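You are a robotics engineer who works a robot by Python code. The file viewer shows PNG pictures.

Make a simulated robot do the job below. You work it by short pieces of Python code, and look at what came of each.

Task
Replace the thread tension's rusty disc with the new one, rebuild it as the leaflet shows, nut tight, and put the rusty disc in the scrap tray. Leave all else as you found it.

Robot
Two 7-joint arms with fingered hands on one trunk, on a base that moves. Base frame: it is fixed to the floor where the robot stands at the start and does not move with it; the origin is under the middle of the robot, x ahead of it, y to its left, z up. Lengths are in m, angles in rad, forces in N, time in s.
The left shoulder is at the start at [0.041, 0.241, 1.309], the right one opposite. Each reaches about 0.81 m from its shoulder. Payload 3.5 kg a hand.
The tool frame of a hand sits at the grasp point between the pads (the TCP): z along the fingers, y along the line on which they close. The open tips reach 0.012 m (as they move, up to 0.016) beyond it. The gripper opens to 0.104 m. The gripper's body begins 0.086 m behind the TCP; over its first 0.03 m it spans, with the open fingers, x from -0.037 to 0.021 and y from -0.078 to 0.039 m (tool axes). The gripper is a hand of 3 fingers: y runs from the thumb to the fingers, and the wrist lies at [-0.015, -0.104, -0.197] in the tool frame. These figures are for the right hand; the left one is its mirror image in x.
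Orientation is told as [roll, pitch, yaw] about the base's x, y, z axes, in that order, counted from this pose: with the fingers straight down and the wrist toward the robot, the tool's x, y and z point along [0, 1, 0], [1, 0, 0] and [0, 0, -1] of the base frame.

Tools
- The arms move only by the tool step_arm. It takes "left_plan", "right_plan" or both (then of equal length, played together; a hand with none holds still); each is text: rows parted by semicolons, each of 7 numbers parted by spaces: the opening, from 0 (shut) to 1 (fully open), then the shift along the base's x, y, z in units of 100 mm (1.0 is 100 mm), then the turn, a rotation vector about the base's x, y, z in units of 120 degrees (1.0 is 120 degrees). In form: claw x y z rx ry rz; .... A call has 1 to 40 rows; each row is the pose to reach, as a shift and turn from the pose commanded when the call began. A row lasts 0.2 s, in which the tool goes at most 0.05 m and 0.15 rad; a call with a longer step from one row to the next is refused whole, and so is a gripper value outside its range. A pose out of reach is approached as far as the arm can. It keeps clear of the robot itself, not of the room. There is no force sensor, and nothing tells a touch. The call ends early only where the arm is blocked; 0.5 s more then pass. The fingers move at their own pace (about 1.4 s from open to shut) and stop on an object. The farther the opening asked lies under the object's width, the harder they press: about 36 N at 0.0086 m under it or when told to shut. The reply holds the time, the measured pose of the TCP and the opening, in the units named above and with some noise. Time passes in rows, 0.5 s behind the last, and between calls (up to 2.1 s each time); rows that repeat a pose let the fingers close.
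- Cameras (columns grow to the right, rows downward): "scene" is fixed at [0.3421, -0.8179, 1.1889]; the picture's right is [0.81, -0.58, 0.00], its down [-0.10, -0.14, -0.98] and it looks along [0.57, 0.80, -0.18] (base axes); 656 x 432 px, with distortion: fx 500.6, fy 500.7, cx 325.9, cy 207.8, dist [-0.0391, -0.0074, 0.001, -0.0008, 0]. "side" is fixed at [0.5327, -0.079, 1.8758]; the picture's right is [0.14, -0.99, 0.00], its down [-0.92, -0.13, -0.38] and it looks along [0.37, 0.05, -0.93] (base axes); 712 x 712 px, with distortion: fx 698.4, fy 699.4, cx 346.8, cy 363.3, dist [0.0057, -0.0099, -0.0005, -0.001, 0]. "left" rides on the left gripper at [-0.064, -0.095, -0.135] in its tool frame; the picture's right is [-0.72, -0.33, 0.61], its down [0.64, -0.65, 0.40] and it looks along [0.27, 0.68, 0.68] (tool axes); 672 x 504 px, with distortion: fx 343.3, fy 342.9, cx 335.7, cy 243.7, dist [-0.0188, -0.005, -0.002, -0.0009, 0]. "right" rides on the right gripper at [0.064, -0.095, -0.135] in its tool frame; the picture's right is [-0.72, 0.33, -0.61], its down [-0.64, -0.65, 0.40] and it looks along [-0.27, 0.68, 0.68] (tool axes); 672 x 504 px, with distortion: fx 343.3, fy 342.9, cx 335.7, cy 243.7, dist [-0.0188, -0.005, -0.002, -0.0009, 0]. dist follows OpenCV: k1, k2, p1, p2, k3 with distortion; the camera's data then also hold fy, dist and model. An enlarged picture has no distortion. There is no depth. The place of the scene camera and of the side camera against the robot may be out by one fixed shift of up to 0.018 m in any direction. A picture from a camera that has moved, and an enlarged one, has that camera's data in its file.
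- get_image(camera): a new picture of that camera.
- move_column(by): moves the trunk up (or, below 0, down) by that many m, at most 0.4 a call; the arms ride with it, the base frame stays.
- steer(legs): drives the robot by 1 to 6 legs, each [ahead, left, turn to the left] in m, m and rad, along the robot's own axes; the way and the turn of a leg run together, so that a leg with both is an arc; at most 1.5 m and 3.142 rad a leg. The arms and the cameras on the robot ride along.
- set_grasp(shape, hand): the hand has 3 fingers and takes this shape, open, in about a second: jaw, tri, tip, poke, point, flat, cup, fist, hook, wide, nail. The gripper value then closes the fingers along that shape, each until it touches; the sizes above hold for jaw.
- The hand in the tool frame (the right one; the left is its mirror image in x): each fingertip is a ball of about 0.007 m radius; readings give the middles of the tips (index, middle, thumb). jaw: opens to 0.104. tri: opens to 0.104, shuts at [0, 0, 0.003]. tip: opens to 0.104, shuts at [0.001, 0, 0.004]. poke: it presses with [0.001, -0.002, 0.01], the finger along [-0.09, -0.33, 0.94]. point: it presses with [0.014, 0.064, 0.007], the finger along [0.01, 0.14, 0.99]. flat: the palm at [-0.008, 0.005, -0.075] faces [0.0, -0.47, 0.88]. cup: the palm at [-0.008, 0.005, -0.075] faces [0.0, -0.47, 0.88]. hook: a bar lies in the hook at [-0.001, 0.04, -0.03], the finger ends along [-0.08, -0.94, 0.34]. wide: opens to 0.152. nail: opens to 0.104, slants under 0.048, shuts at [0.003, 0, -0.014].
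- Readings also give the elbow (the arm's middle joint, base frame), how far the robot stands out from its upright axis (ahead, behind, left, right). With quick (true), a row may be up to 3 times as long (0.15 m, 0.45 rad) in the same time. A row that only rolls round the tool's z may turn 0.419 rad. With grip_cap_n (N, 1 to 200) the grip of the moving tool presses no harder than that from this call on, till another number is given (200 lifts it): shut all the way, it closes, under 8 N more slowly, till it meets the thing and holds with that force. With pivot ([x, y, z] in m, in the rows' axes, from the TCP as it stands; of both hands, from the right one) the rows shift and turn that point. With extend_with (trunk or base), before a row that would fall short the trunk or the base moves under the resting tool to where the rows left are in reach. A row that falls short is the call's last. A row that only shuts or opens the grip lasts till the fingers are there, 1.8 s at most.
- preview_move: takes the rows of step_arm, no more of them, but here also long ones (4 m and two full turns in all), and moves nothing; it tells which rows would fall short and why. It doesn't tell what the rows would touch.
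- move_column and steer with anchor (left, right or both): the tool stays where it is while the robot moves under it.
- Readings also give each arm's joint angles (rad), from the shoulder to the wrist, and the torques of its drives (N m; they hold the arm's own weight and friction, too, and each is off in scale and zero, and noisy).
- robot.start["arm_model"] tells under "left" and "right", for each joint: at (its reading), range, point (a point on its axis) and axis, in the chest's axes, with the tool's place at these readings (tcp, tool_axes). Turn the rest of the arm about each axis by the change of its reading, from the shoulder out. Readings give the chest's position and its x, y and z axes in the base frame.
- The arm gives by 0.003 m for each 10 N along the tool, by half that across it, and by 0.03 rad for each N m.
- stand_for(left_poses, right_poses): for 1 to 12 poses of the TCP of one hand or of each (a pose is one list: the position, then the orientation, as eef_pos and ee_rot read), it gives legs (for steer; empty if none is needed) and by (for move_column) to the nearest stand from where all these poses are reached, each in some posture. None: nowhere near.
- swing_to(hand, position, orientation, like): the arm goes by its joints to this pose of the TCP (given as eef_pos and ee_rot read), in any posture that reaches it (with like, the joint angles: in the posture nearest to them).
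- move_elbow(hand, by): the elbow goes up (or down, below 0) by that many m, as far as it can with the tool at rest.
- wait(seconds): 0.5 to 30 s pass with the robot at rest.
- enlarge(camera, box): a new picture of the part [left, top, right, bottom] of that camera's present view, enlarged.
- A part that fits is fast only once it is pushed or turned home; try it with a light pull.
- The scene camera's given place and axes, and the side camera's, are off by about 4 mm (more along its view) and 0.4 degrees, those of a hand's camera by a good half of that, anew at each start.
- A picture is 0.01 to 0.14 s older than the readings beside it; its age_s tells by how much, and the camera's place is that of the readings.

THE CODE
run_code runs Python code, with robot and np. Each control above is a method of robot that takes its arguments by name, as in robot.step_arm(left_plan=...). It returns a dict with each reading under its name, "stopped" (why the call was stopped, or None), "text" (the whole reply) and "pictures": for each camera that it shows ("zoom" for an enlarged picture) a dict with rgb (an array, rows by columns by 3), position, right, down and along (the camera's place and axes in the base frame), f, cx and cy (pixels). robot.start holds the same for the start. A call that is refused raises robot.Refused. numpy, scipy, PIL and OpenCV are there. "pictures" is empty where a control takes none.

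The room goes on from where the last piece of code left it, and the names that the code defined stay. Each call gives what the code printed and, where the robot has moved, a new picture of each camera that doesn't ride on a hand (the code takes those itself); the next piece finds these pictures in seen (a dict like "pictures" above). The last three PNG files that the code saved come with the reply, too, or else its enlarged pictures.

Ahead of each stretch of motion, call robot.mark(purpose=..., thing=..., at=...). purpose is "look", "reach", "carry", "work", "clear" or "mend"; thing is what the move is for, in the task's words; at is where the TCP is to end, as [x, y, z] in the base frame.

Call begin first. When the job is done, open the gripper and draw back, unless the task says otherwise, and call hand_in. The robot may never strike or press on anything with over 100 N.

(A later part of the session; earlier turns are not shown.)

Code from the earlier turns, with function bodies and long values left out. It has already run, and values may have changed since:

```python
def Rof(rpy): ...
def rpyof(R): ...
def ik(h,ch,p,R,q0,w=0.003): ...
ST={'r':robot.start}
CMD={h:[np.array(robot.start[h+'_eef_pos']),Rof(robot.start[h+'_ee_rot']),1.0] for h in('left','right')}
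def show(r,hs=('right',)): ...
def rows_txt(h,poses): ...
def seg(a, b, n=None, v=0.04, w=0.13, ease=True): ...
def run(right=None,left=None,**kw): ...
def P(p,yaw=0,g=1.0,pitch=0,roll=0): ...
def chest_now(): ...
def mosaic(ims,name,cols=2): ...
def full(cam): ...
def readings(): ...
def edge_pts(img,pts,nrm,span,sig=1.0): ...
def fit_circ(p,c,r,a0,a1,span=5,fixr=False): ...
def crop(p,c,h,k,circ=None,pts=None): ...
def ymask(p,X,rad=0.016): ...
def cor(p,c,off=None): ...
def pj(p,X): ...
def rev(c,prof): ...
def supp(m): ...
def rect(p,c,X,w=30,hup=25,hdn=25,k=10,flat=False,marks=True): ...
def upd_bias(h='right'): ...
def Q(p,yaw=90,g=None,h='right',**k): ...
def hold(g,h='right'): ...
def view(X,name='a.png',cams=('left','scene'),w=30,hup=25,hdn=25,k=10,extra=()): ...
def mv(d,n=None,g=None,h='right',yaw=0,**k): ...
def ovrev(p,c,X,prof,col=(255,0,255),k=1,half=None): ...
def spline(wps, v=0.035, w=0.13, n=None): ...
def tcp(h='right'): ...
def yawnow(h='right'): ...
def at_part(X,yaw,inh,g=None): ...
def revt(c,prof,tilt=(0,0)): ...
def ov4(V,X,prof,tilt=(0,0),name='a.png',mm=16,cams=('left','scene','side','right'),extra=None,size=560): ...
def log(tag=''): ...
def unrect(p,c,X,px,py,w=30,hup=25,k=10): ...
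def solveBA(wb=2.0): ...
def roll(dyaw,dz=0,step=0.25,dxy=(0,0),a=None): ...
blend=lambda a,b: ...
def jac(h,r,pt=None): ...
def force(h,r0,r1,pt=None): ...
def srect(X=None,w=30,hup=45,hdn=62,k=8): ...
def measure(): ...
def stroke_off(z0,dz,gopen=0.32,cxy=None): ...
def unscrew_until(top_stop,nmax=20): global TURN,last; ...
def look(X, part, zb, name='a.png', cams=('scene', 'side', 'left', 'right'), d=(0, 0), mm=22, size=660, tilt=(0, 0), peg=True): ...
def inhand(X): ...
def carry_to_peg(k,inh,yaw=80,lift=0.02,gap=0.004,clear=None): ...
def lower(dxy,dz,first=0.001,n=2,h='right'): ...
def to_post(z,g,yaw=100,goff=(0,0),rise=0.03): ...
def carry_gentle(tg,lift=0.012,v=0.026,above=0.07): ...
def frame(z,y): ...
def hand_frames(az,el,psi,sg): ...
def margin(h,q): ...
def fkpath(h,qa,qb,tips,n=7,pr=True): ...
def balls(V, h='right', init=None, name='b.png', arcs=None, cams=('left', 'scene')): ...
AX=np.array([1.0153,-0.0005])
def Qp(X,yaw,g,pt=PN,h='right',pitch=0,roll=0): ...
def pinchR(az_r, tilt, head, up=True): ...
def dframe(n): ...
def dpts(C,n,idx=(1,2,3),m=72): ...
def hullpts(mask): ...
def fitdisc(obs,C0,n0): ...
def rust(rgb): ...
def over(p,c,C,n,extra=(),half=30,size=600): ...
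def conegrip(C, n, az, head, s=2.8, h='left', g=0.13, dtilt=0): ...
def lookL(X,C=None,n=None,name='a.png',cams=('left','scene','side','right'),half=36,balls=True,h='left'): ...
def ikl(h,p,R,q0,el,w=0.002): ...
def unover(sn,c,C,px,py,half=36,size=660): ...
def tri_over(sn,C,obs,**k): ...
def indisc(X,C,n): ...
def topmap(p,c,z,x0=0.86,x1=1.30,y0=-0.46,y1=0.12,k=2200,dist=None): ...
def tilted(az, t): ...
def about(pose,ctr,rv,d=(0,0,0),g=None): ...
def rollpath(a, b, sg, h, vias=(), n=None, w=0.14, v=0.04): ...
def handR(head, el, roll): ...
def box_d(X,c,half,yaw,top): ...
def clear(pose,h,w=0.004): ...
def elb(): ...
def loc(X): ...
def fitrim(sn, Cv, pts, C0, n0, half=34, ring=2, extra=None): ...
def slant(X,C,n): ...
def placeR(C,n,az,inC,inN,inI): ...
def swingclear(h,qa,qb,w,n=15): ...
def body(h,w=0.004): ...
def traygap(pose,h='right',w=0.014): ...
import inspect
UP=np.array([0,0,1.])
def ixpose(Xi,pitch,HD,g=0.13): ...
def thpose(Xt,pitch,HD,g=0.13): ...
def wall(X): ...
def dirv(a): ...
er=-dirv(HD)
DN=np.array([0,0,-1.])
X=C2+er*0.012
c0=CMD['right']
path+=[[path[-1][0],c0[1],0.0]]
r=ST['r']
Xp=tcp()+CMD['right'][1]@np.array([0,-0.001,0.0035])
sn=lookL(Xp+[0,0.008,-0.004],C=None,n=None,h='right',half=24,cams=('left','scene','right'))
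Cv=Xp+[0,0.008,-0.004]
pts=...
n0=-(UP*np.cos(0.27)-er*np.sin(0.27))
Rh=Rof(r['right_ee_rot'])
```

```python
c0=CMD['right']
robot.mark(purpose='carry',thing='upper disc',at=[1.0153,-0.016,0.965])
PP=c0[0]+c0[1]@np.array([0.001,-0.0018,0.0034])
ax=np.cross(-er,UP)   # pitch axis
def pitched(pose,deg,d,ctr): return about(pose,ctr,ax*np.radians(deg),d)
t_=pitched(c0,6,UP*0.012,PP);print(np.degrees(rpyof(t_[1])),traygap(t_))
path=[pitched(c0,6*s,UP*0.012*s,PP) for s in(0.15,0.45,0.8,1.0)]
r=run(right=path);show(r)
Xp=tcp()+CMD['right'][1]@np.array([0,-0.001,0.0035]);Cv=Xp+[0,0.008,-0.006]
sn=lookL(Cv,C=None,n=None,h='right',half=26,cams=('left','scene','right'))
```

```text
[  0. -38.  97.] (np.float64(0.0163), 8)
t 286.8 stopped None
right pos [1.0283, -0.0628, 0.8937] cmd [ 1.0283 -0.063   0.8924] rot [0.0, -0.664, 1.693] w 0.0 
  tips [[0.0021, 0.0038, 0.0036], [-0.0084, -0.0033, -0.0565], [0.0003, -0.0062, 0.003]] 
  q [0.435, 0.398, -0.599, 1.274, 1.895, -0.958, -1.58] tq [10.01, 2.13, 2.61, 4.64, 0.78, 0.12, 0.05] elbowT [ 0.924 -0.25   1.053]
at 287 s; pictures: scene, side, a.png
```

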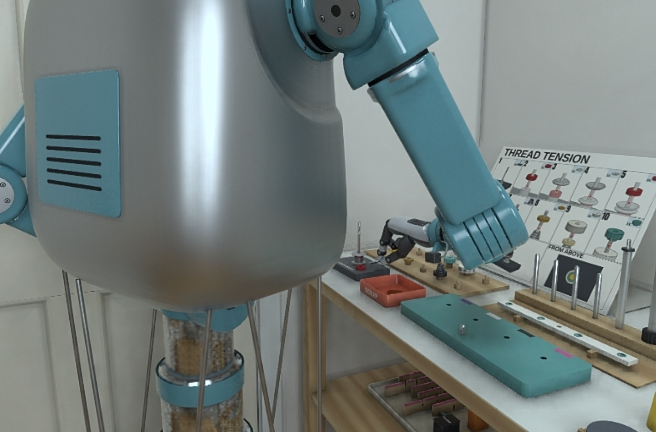

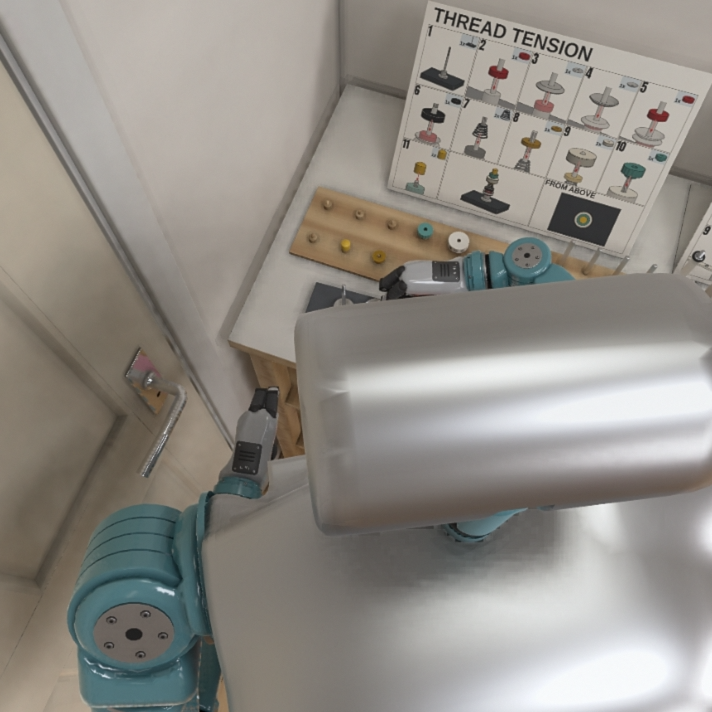

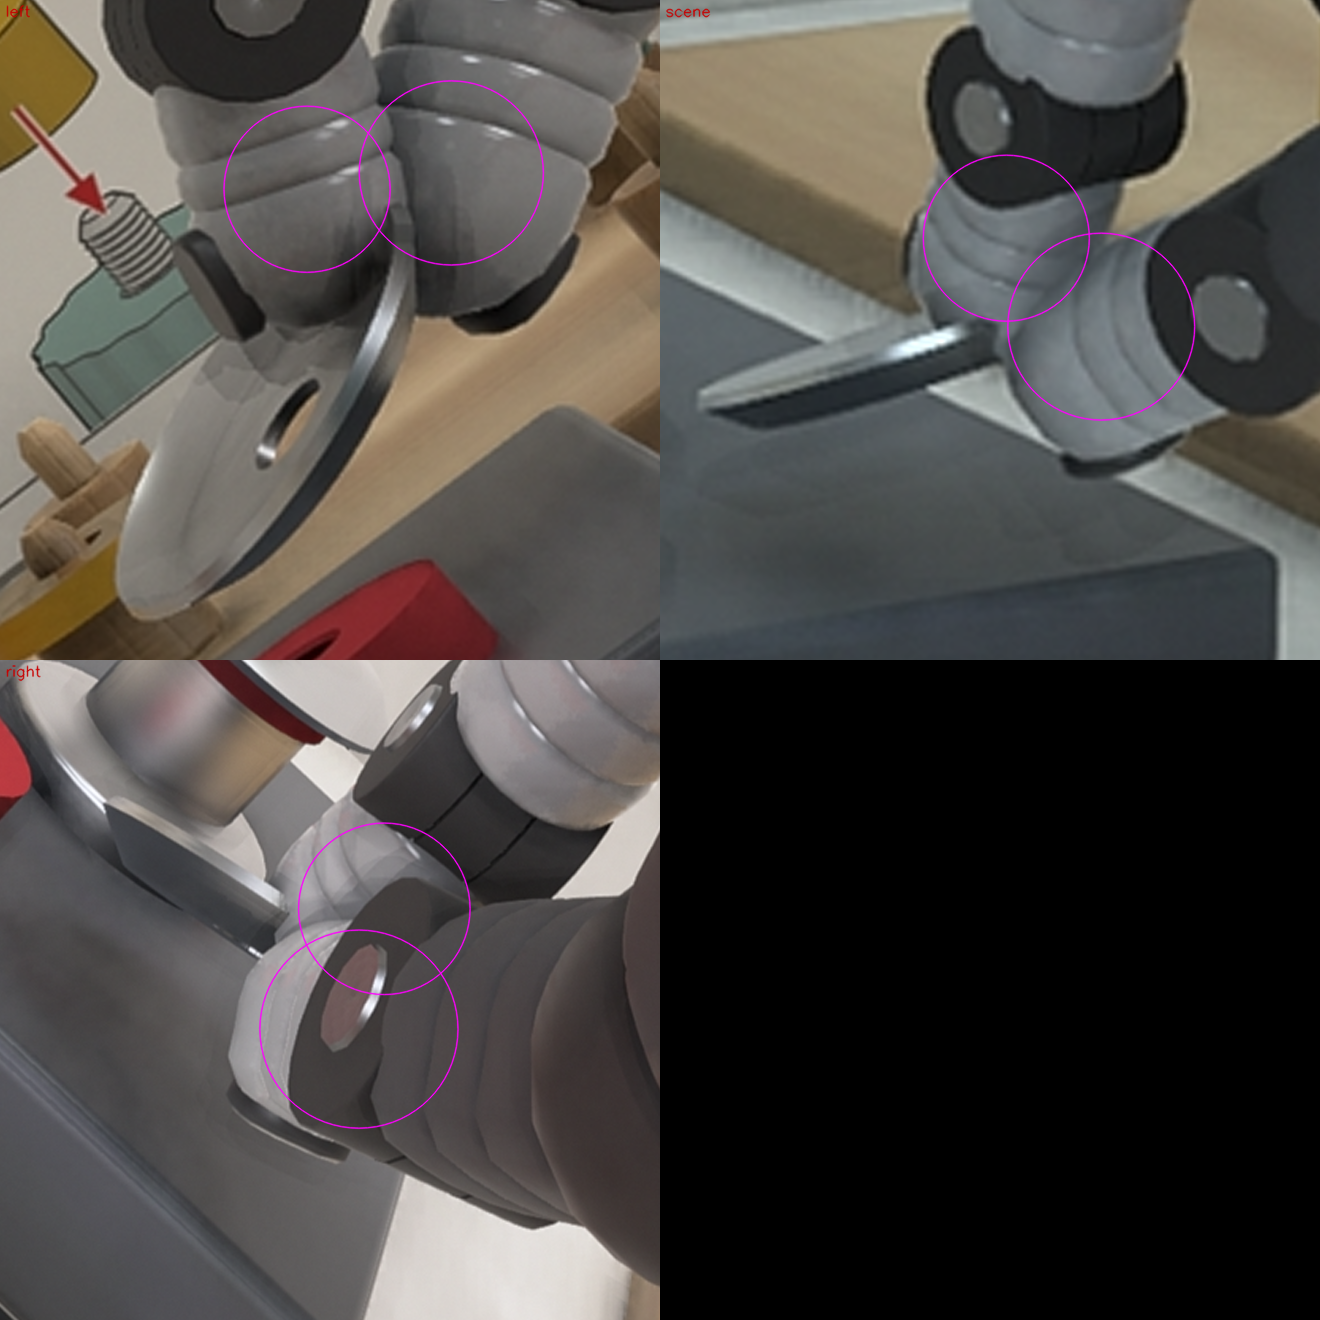

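```python
pts={'left':[(116,560),(122,605),(145,620),(200,598),(280,530),(350,440),(400,365),(413,300),(405,220),(220,338),(165,425),(130,500)],
'scene':[(38,398),(42,388),(100,362),(200,322),(250,308),(100,428),(150,420),(250,392),(330,360)],
'right':[(105,140),(120,133),(200,175),(270,222),(122,205),(180,245),(255,288)]}
n0=-(UP*np.cos(0.42)-er*np.sin(0.42))
Rh=Rof(r['right_ee_rot'])
for cs in (('left','scene','right'),('left','right'),('left',),('left','scene')):
    Cf,nf,e=fitrim(sn,Cv,{k:pts[k] for k in cs},np.array([1.025,-0.047,0.880]),n0,half=26)
    print(cs,np.round(Cf,4),np.round(nf,3),round(e,2),'in hand',np.round(Rh.T@(Cf-tcp())*1000,1),np.round(Rh.T@nf,3),'ix',np.round(indisc(sn['t'][0],Cf,nf),1),'th',np.round(indisc(sn['t'][2],Cf,nf),1))
mosaic([over(sn[c],c,Cf,nf,[],26,660) for c in('left','scene','right')],'a.png',2)
```

```text
('left', 'scene', 'right') [ 1.0225 -0.0466  0.8811] [ 0.102 -0.362 -0.927] 0.11 in hand [ 3.8  5.5 20.2] [-0.058 -0.864  0.501] ix [15.4 -6.8] th [21.   1.6]
('left', 'right') [ 1.0225 -0.0466  0.8812] [ 0.103 -0.361 -0.927] 0.06 in hand [ 3.8  5.5 20.2] [-0.058 -0.863  0.501] ix [15.4 -6.8] th [21.1  1.7]
('left',) [ 1.0295 -0.0475  0.8801] [ 0.115 -0.357 -0.927] 0.08 in hand [-3.   3.4 20. ] [-0.07  -0.862  0.503] ix [14.7 -8.9] th [19.8 -0.5]
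('left', 'scene') [ 1.0252 -0.0467  0.8801] [ 0.142 -0.383 -0.913] 0.2 in hand [ 1.1  4.5 20.8] [-0.094 -0.875  0.474] ix [15.5 -7.6] th [20.8  1. ]
at 287 s; pictures: a.png
```

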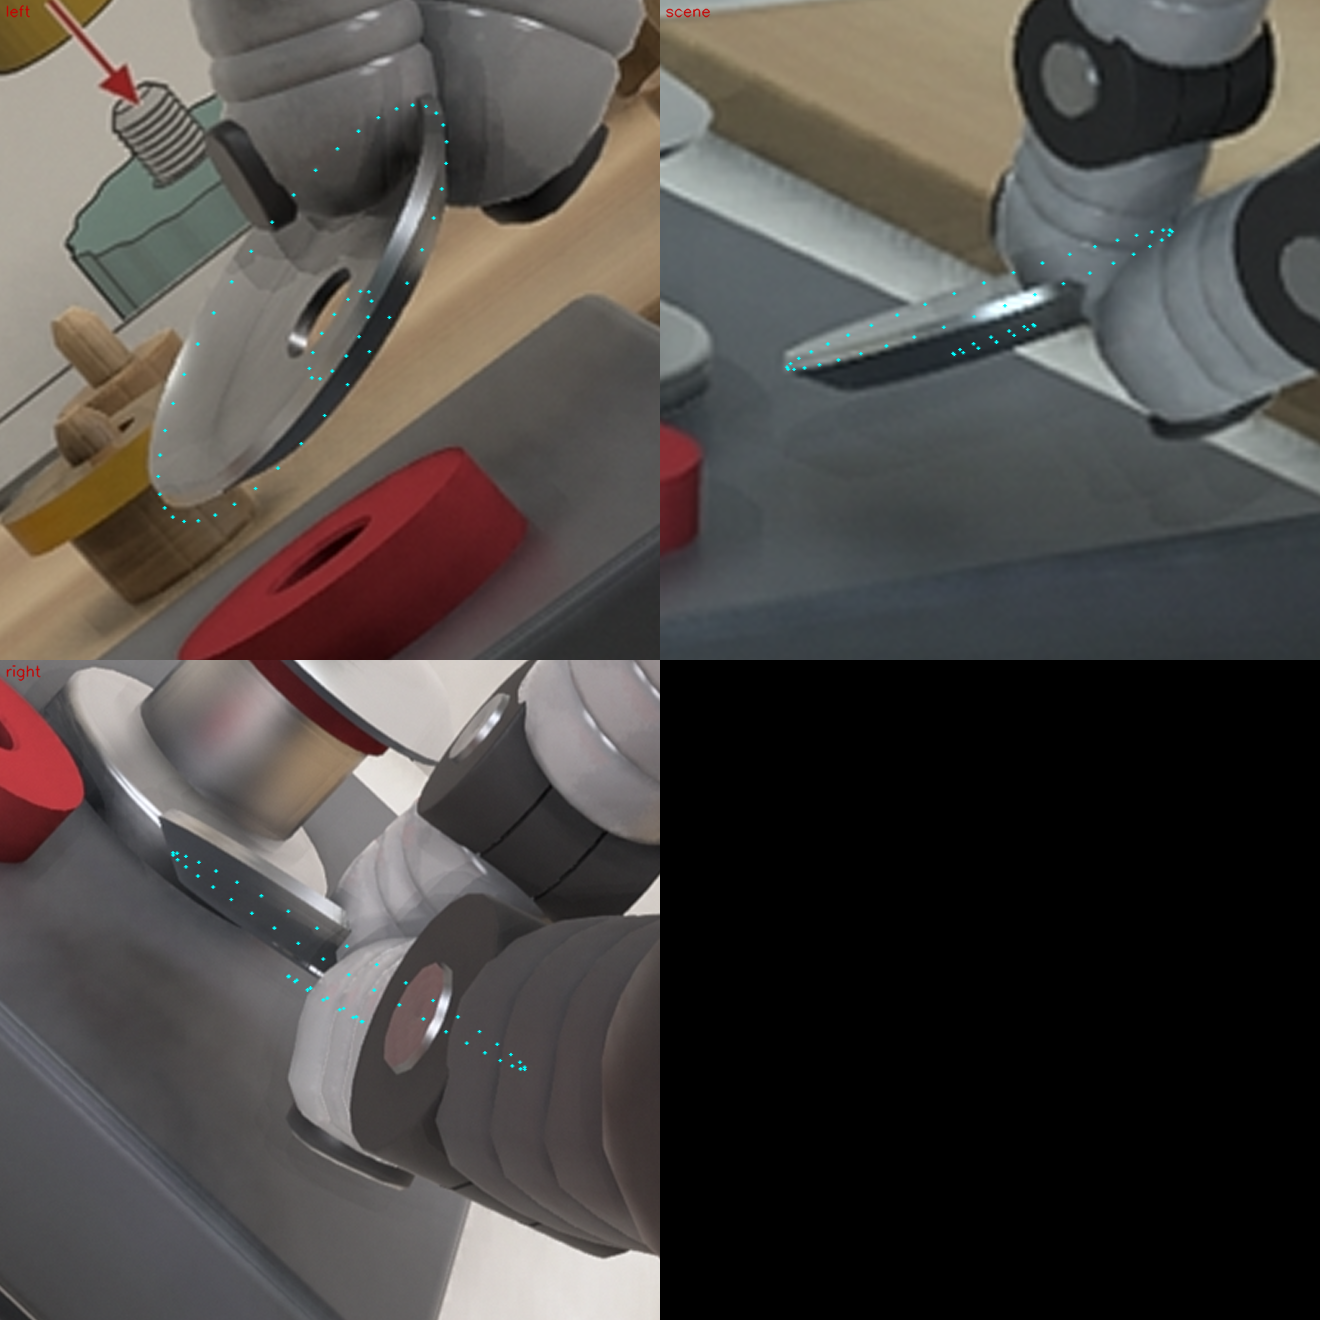

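```python
inC=np.array([0.0030,0.0052,0.0204]);inN=np.array([-0.062,-0.864,0.499]);inN/=np.linalg.norm(inN);inI=np.array([0.001,-0.001,0.004])
print([ (j['range']) for j in robot.start['arm_model']['right']['joints']] if 'joints' in robot.start['arm_model']['right'] else robot.start['arm_model']['right'].keys())
c0=CMD['right']
for az in(-75,-85,-95):
    nT=DN+0.05*dirv(az);nT/=np.linalg.norm(nT)   # held side 3 deg high
    T=placeR(np.r_[AX,0.9665],nT,az,inC,inN,inI)
    print(az,np.round(T[0],4),np.round(np.degrees(rpyof(T[1])),1))
    try:
        q=ik('right',chest_now(),T[0],T[1],np.array(r['right_joint angles']));print(q)
    except Exception as e: print(e)
```

```text
dict_keys(['at', 'range', 'point', 'axis', 'slides', 'tcp', 'tool_axes'])
-75 [ 1.0213 -0.0198  0.973 ] [  5.9 -57.   92.7]
(array([ 0.4141,  0.2771, -0.4735,  1.2731,  2.1007, -1.044 , -1.6521]), np.float64(2.3200226822858894e-05), array([[ 0.7622, -0.2265,  1.3072],
       [ 0.9061, -0.2249,  1.0406],
       [ 1.093 , -0.0223,  0.9914]]))
-85 [ 1.0179 -0.0206  0.973 ] [  5.9 -57.   82.7]
(array([ 0.2689,  0.2879, -0.439 ,  1.4669,  2.0418, -0.8264, -1.6202]), np.float64(2.3511075758831475e-05), array([[ 0.7622, -0.2265,  1.3072],
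       [ 0.8737, -0.248 ,  1.0263],
       [ 1.0529, -0.0359,  0.9914]]))
-95 [ 1.0143 -0.0207  0.973 ] [  5.9 -57.   72.7]
(array([ 0.139 ,  0.2685, -0.4184,  1.618 ,  1.959 , -0.6187, -1.5997]), np.float64(4.447294197457799e-05), array([[ 0.7622, -0.2265,  1.3072],
       [ 0.8392, -0.2618,  1.0163],
       [ 1.011 , -0.0423,  0.9913]]))
at 287 s; pictures: none, as the robot has not moved
```

```python
print(robot.start['arm_model']['right']['range'])
AZ=-80
nT=DN+0.04*dirv(AZ);nT/=np.linalg.norm(nT)
T=placeR(np.r_[AX,0.9665],nT,AZ,inC,inN,inI)
m=seg(c0,T,n=2,ease=False)[0]
Cnow=c0[0]+c0[1]@inC
def atC(C,R): return [np.array(C)-R@inC,R,0.0]
path=spline([c0,atC(Cnow+[0,0,0.025],c0[1]),atC([1.021,-0.040,0.962],m[1]),atC([1.018,-0.028,0.981],T[1]),atC([AX[0],AX[1],0.979],T[1]),T],v=0.022,w=0.09)
for p in path:
    C=p[0]+p[1]@inC;pts_=dpts(C,p[1]@inN)
    print(np.round(C,4),round(1000*np.min(np.hypot(np.linalg.norm(pts_[:,:2]-AX,axis=1),np.maximum(pts_[:,2]-0.961,0))),1))
pv=robot.preview_move(right_plan=rows_txt('right',path));print(pv['text'][:500])
if 'every row is in reach' in pv['text']:
    robot.mark(purpose='carry',thing='upper disc',at=[float(x) for x in T[0]])
    r=run(right=path);show(r)
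    sv=view(np.r_[AX,0.963],'a.png',cams=('left','scene'),w=24,hup=22,hdn=14,k=14,extra=('side','right'))
```

```text
[[-1.15192, 2.96706], [-0.40143, 2.56563], [-2.56563, 2.56563], [0.03491, 2.51327], [-2.86234, 2.86234], [-2.00713, 2.00713], [-3.00197, 3.00197]]
[ 1.0233 -0.0468  0.8875] 31.3
[ 1.0231 -0.0463  0.9047] 30.7
[ 1.0224 -0.0443  0.9254] 28.4
[ 1.0215 -0.0415  0.9464] 25.4
[ 1.0203 -0.0373  0.9641] 21.2
[ 1.019  -0.0317  0.9744] 21.0
[ 1.0168 -0.0159  0.9801] 18.5
[ 1.0153 -0.001   0.9744] 16.1
[ 1.0153 -0.0005  0.9665] 11.8
every row is in reach
right fingertips at the last pose, as now bent (base frame): [[1.017, -0.016, 0.973], [1.031, -0.07, 1.0], [1.019, -0.022, 0.965]]
t 289.0 stopped None
right pos [1.0212, -0.0201, 0.9724] cmd [ 1.0196 -0.0203  0.9728] rot [0.117, -1.006, 1.524] w 0.0 
  tips [[0.0021, 0.0038, 0.0036], [-0.0084, -0.0033, -0.0565], [0.0012, -0.0059, 0.0037]] 
  q [0.344, 0.279, -0.452, 1.358, 2.089, -0.946, -1.648] tq [8.9, 1.63, 1.66, 5.55, 0.76, 0.12, 0.08] elbowT [ 0.893 -0.236  1.034]
at 289 s; pictures: scene, side, a.png
```

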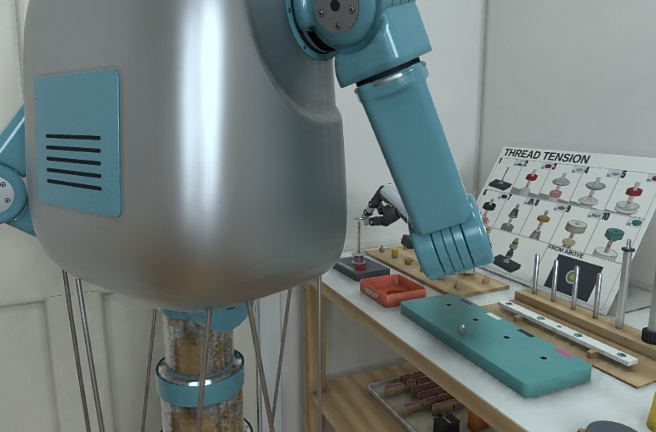

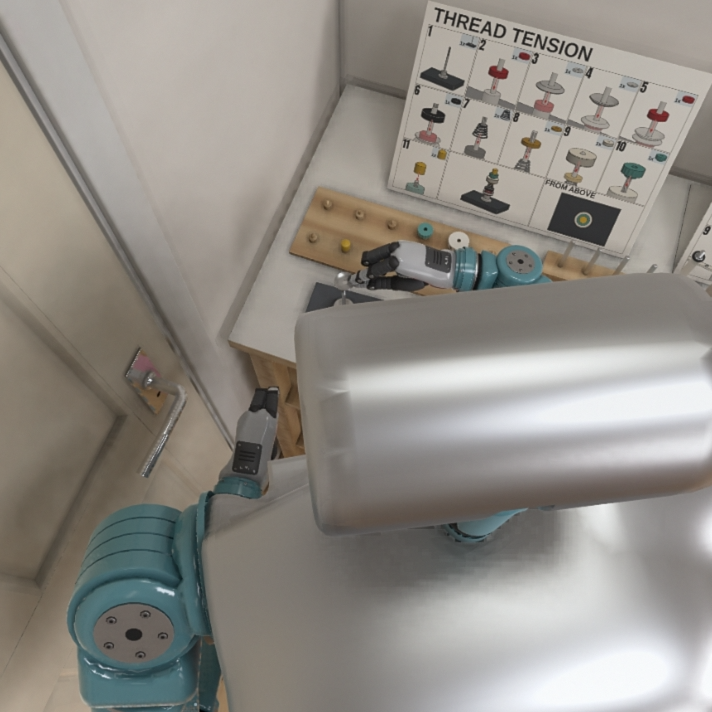

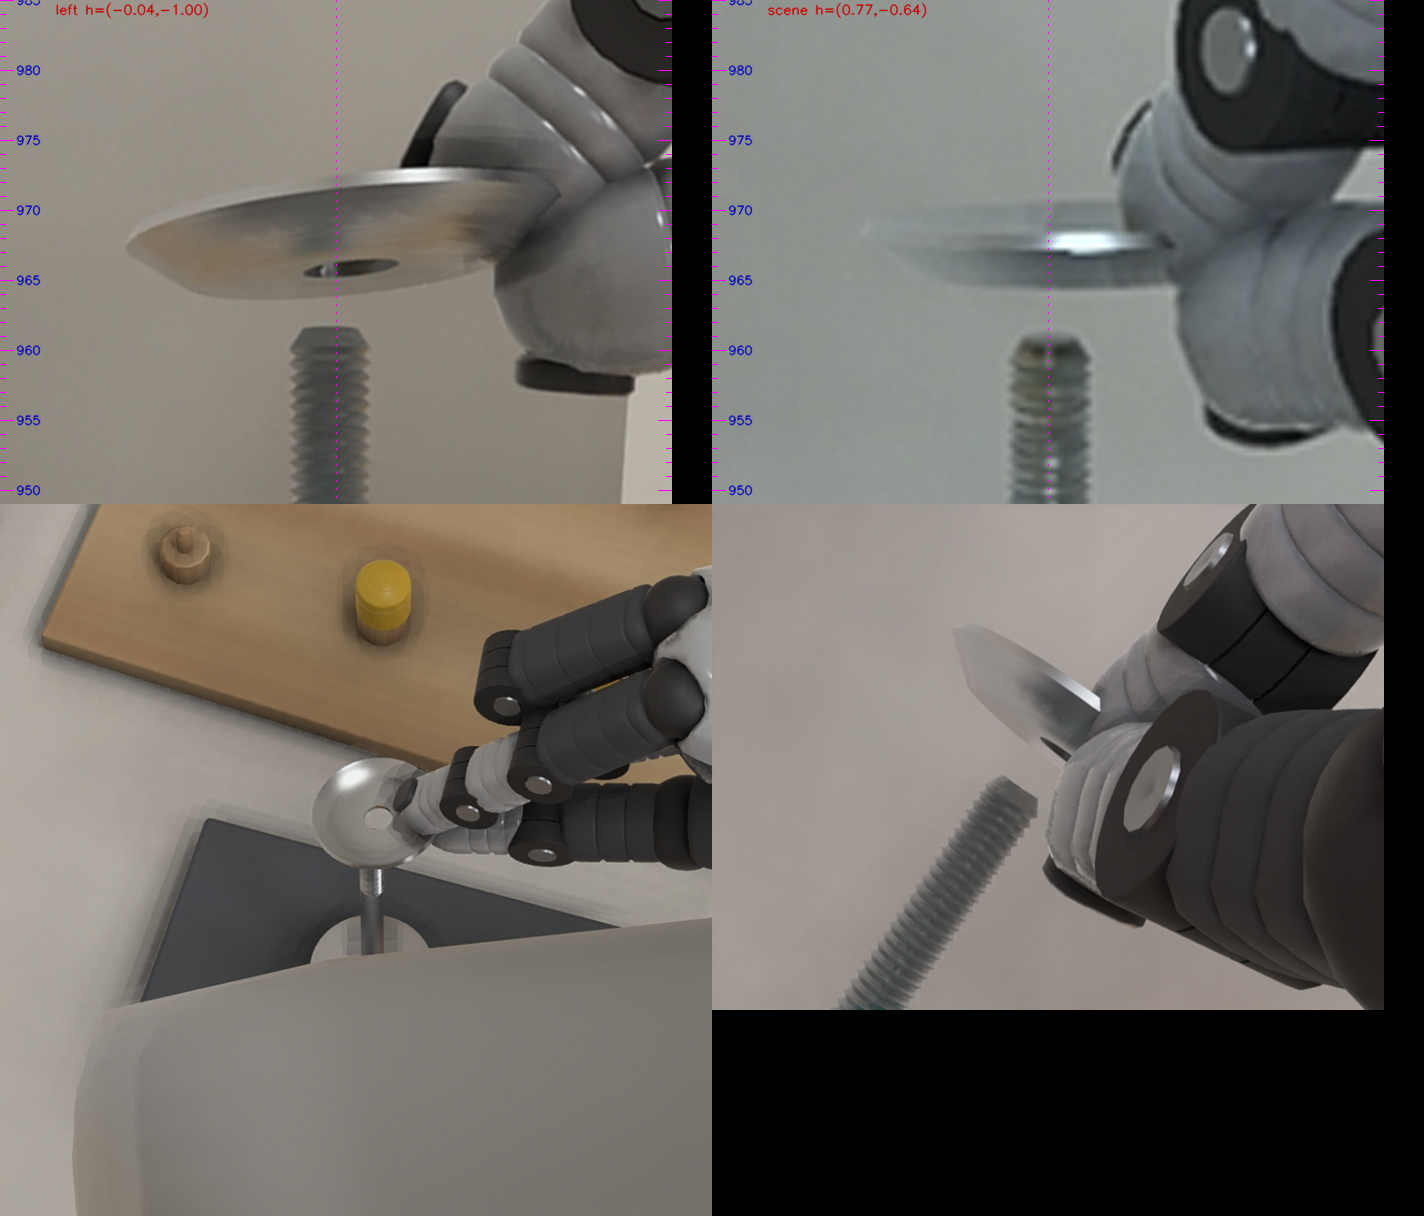

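```python
def unp(p,c,u,v,z):
    q=cor(p,c);d=q['along']+q['right']*(u-q['cx'])/q['f']+q['down']*(v-q['cy'])/q['f'];return q['position']+d*(z-q['position'][2])/d[2]
print(unp(sv['side'],'side',378.5,314.5,0.9668),'post@945',unp(sv['side'],'side',371.3,378,0.945),pj(cor(sv['side'],'side'),np.array([[*AX,0.945],[*AX,0.91]])))
c0=CMD['right'];Ch=c0[0]+c0[1]@inC
ax=np.cross(-dirv(AZ),UP)
T1=about(c0,Ch,ax*np.radians(3),[-0.0019,0.0016,-0.002])
r=run(right=seg(c0,T1,n=2));show(r)
sv=view(np.r_[AX,0.963],'a.png',cams=('left','scene'),w=24,hup=22,hdn=14,k=14,extra=('side','right'))
```

```text
[ 1.0169 -0.0023  0.9668] post@945 [ 1.011  -0.0012  0.945 ] [[370.9145 362.2832]
 [371.9411 427.5467]]
t 289.9 stopped None
right pos [1.0186, -0.0192, 0.971] cmd [ 1.0178 -0.019   0.9697] rot [0.125, -1.056, 1.515] w 0.0 
  tips [[0.0021, 0.0038, 0.0036], [-0.0084, -0.0033, -0.0565], [0.0012, -0.0059, 0.0037]] 
  q [0.332, 0.246, -0.422, 1.306, 2.131, -0.995, -1.719] tq [9.63, 1.34, 1.33, 5.16, 0.79, -0.01, 0.1] elbowT [ 0.884 -0.23   1.029]
at 290 s; pictures: scene, side, a.png
```

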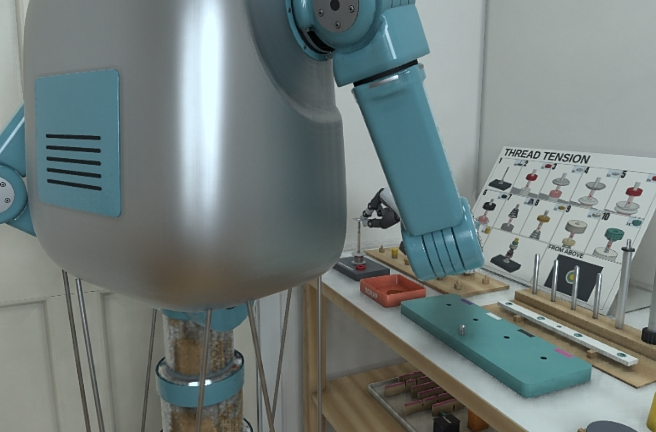

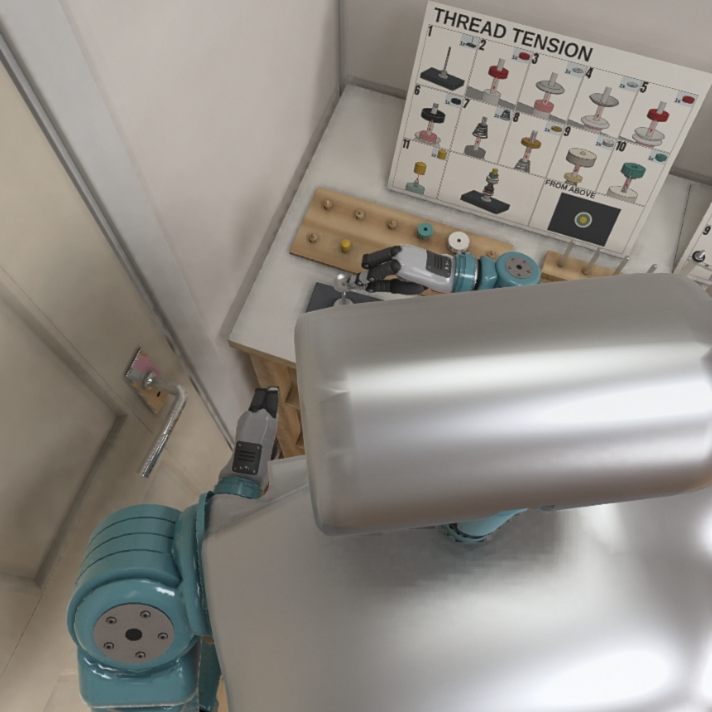

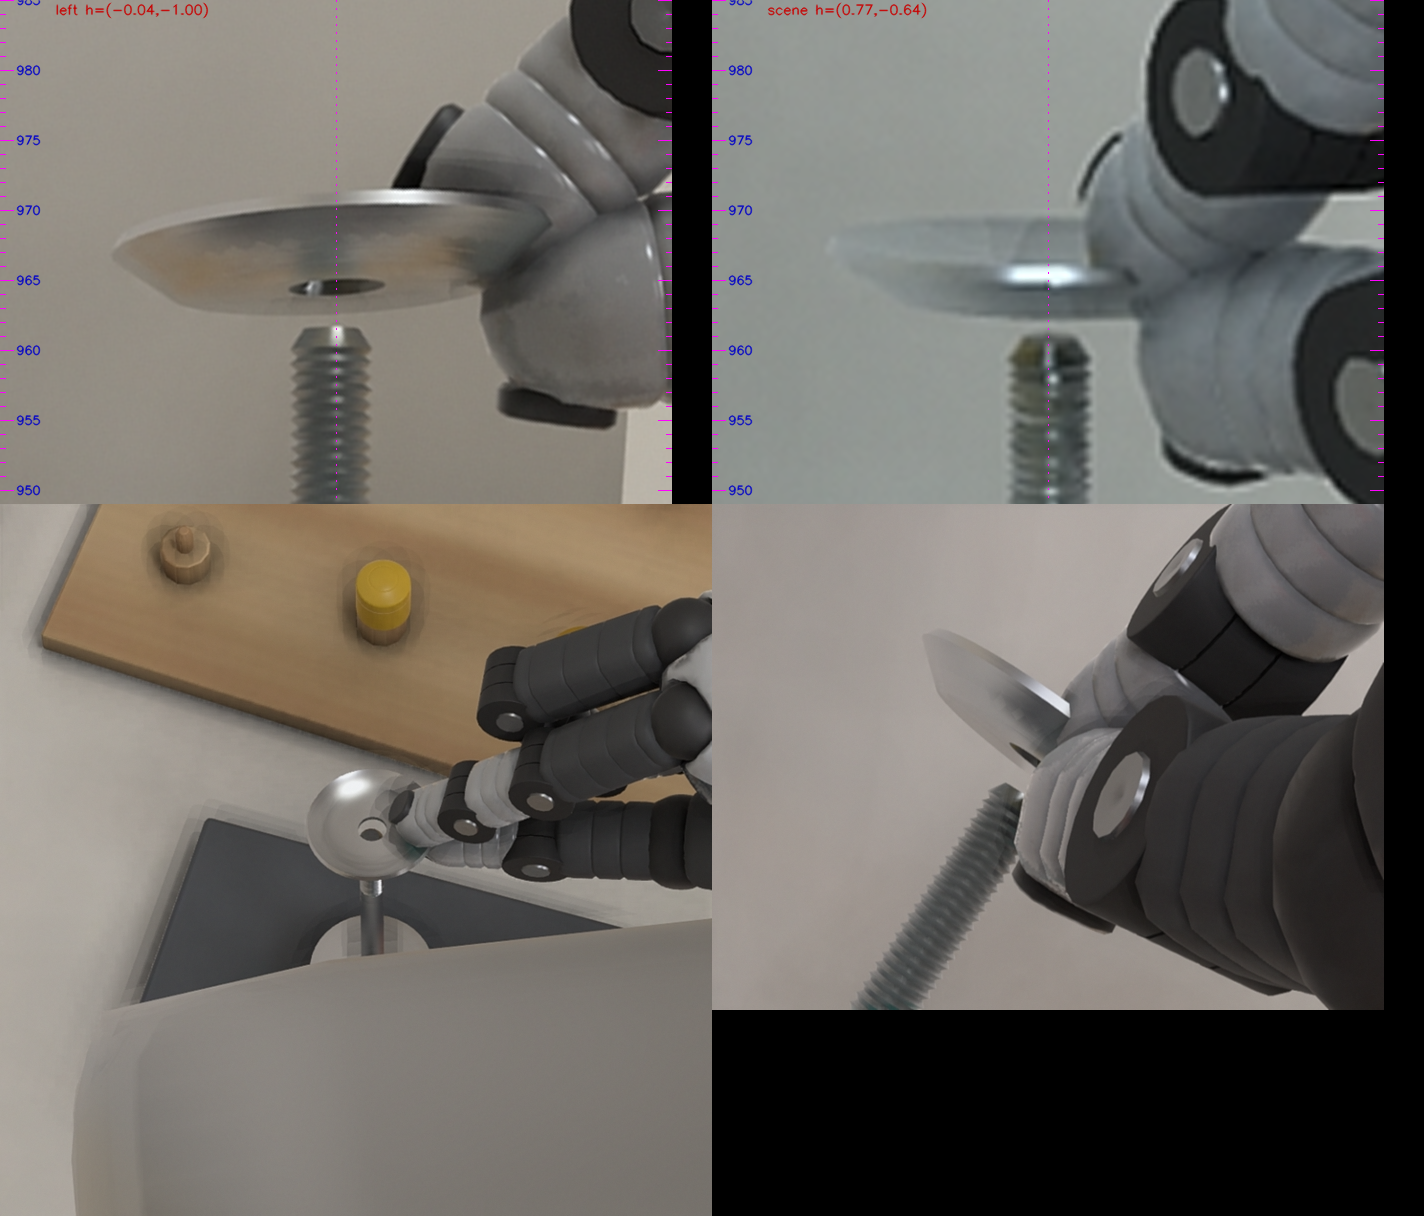

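```python
r=run(right=lower((0.25,0.4),0.009));show(r)
sv=view(np.r_[AX,0.958],'a.png',cams=('left','scene'),w=24,hup=22,hdn=14,k=14)
c0=CMD['right']
for dz in(0.02,0.03,0.04,0.05):
    p=[c0[0]-UP*dz,c0[1]];print(dz,traygap(p,w=0.014))
```

```text
t 291.0 stopped None
right pos [1.017, -0.0192, 0.9623] cmd [ 1.018  -0.0186  0.9607] rot [0.125, -1.056, 1.515] w 0.0 
  tips [[0.0021, 0.0038, 0.0036], [-0.0084, -0.0033, -0.0565], [0.0012, -0.0059, 0.0037]] 
  q [0.332, 0.23, -0.417, 1.267, 2.133, -1.012, -1.752] tq [9.31, 0.43, 1.63, 5.25, 0.83, -0.11, 0.02] elbowT [ 0.882 -0.223  1.032]
0.02 (np.float64(0.0281), 18)
0.03 (np.float64(0.0181), 18)
0.04 (np.float64(0.0081), 18)
0.05 (np.float64(-0.0019), 18)
at 291 s; pictures: scene, side, a.png
```

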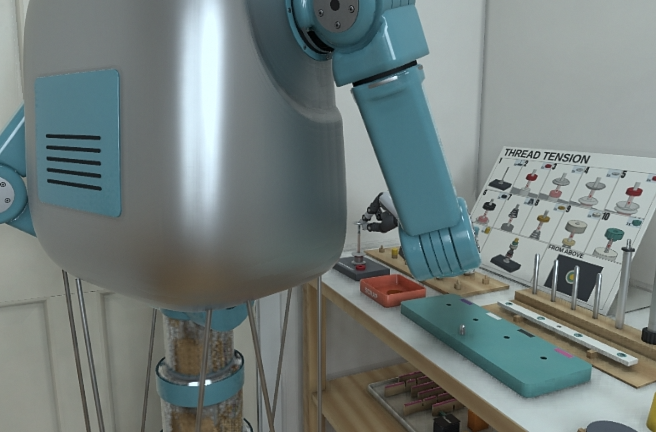

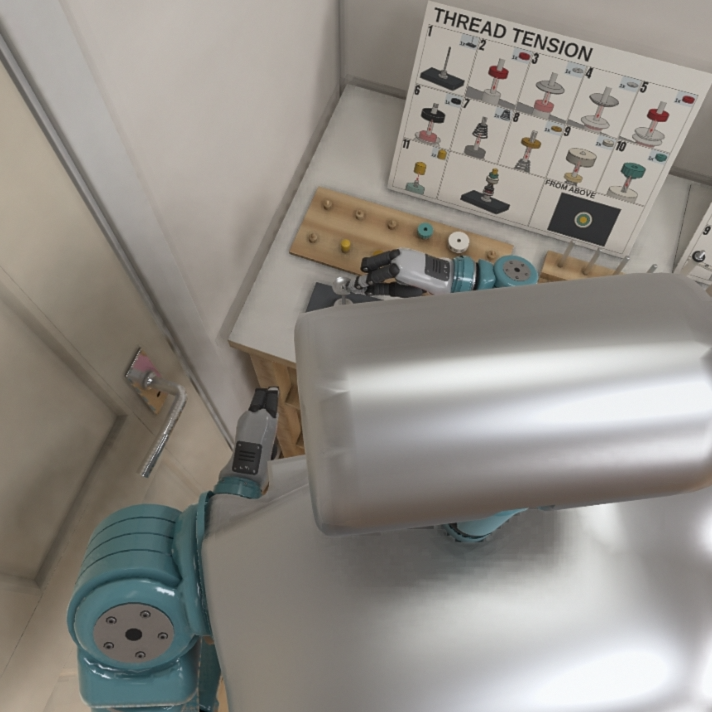

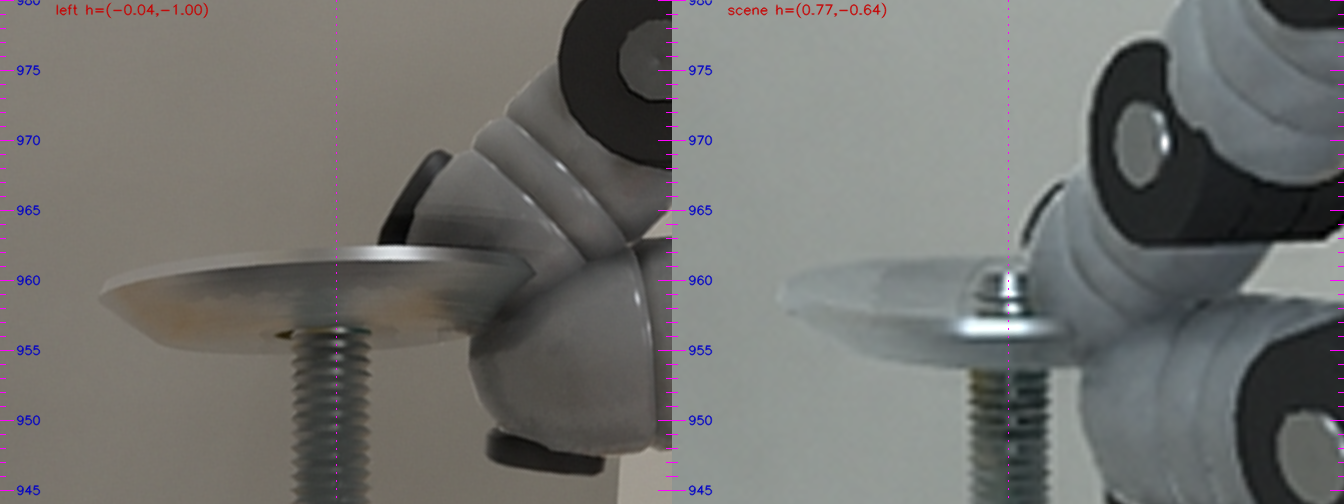

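```python
c0=CMD['right'];out=dirv(AZ)
low=[c0[0]+[0.0003,-0.0007,-0.033],c0[1],0.0]
robot.mark(purpose='carry',thing='upper disc',at=[float(x) for x in low[0]])
r=run(right=seg(c0,low,n=5));show(r)
sv=view(np.r_[AX,0.915],'a.png',cams=('left','scene'),w=30,hup=25,hdn=30,k=10)
c0=CMD['right']
W1=P(np.array([0.992,-0.072,0.965]),45,0.3)
rel=[[c0[0]+out*0.003,c0[1],0.05],[c0[0]+out*0.011,c0[1],0.12]]
rel+=spline([rel[-1],[c0[0]+out*0.04+UP*0.008,c0[1],0.15],W1],v=0.035,w=0.135)
print(len(rel),[ (traygap(p)[0]) for p in rel])
RED=np.array([0.993,-0.0325,0.866])
G=Qp(RED+UP*0.0005,-5,0.31)
pv=robot.preview_move(right_plan=rows_txt('right',rel+spline([W1,[G[0]+UP*0.05,G[1],0.31],G])));print(pv['text'][:600])
```

```text
t 292.5 stopped None
right pos [1.0179, -0.0198, 0.9333] cmd [ 1.0183 -0.0193  0.9277] rot [0.125, -1.071, 1.52] w 0.0 
  tips [[0.002, 0.0063, 0.0055], [-0.0084, -0.0033, -0.0565], [0.0011, -0.0041, 0.0016]] 
  q [0.354, 0.182, -0.389, 1.098, 2.157, -1.105, -1.873] tq [6.14, 1.49, -0.02, 1.11, -1.2, 1.54, -0.38] elbowT [ 0.88  -0.21   1.033]
14 [np.float64(0.0151), np.float64(0.0151), np.float64(0.0191), np.float64(0.0412), np.float64(0.0496), np.float64(0.0543), np.float64(0.0597), np.float64(0.0637), np.float64(0.066), np.float64(0.0688), np.float64(0.072), np.float64(0.0754), np.float64(0.0784), np.float64(0.0799)]
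every row is in reach
right fingertips at the last pose, as now bent (base frame): [[1.0, -0.032, 0.854], [0.99, -0.041, 0.916], [0.989, -0.032, 0.857]]
at 293 s; pictures: scene, side, a.png
```

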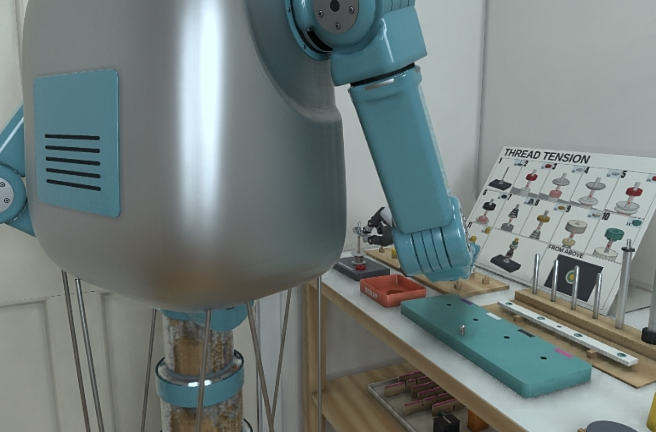

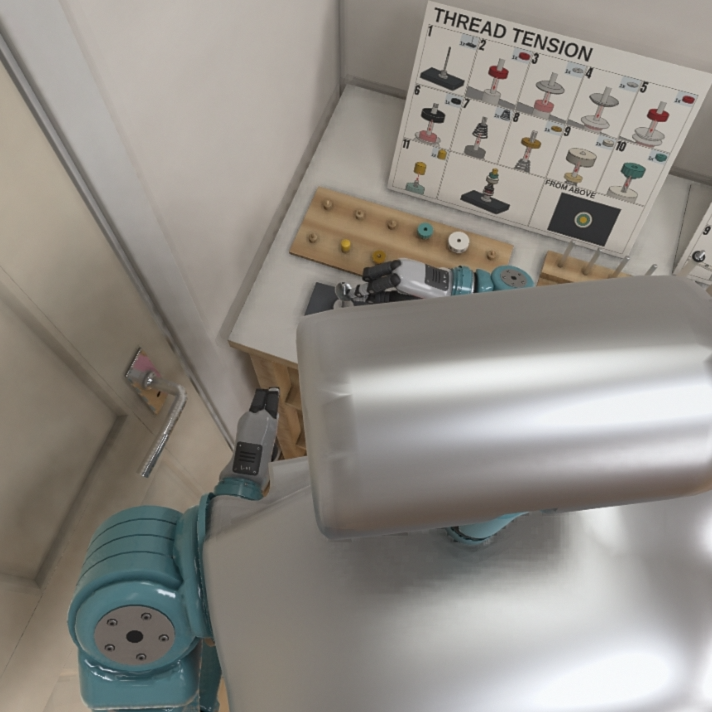

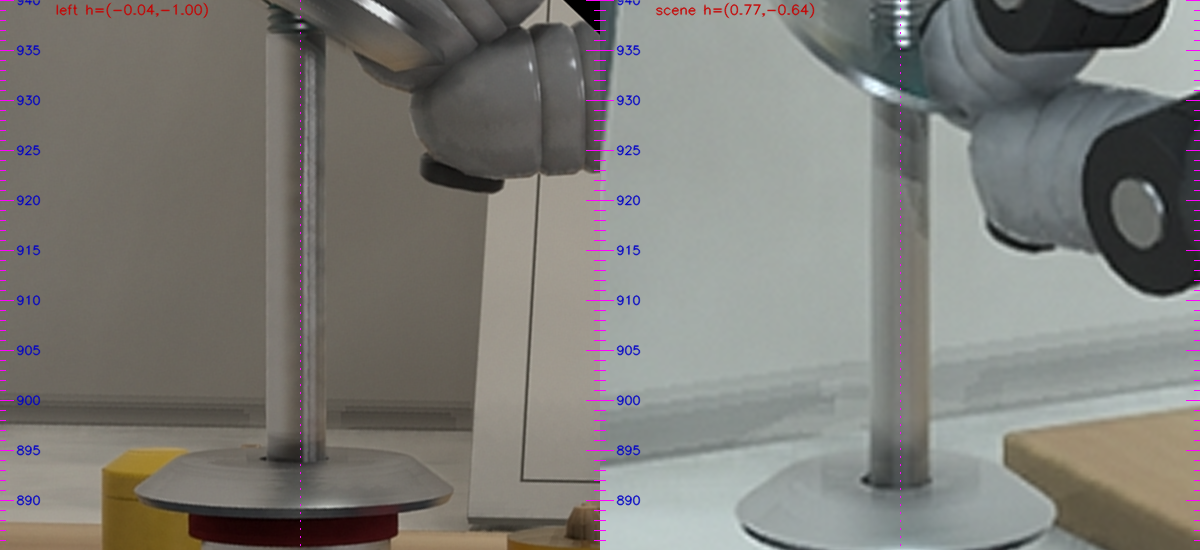

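```python
sv=view(np.r_[AX,0.940],'a.png',cams=('left','scene'),w=24,hup=24,hdn=20,k=14,extra=('side','right'))
```

```text
at 293 s; pictures: a.png
```

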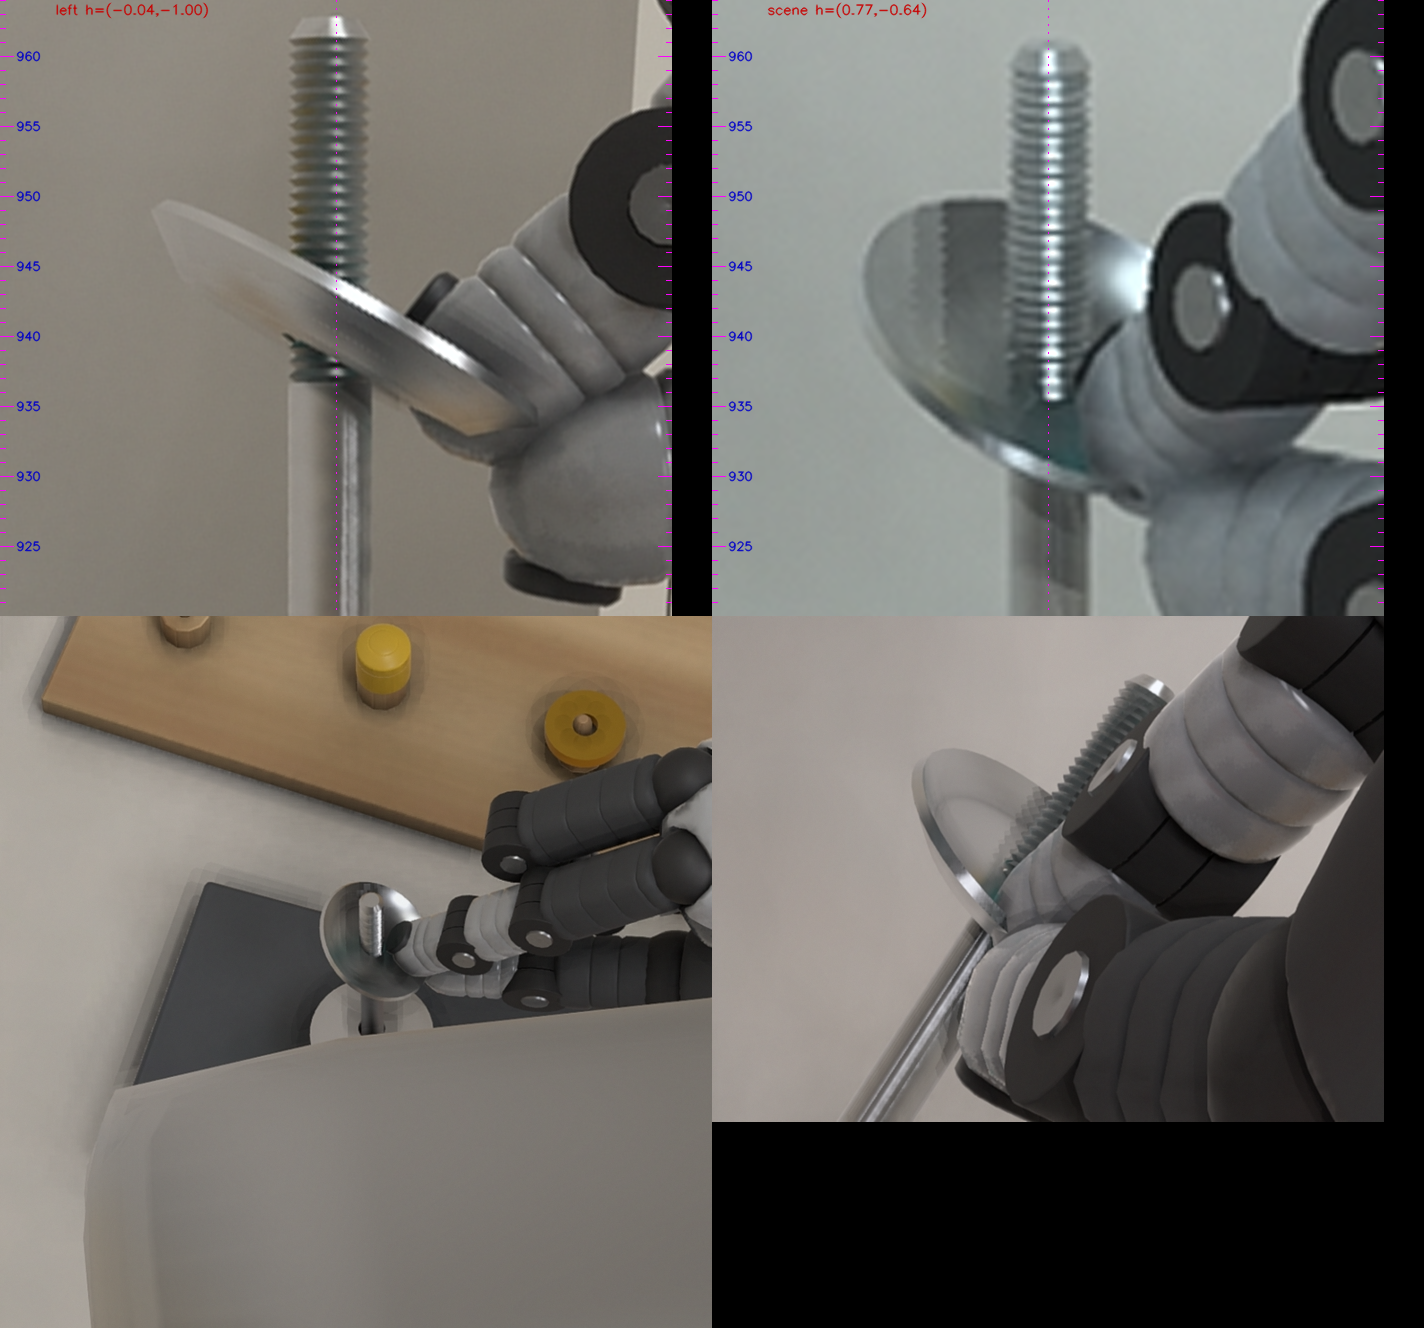

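```python
c0=CMD['right'];up_=[c0[0]+[0,-0.0003,0.0145],c0[1],0.0]
robot.mark(purpose='mend',thing='upper disc (cocked on the post)',at=[float(x) for x in up_[0]])
r=run(right=seg(c0,up_,n=3));show(r)
sv=view(np.r_[AX,0.940],'a.png',cams=('left','scene'),w=24,hup=24,hdn=20,k=14)
```

```text
t 293.4 stopped None
right pos [1.017, -0.0193, 0.9419] cmd [ 1.0183 -0.0196  0.9422] rot [0.121, -1.054, 1.519] w 0.0 
  tips [[0.0026, 0.002, 0.0037], [-0.0084, -0.0033, -0.0565], [0.0009, -0.0059, 0.0034]] 
  q [0.346, 0.215, -0.426, 1.176, 2.164, -1.045, -1.827] tq [8.95, 0.61, 1.04, 5.53, 0.81, -0.06, 0.08] elbowT [ 0.882 -0.219  1.03 ]
at 293 s; pictures: scene, side, a.png
```

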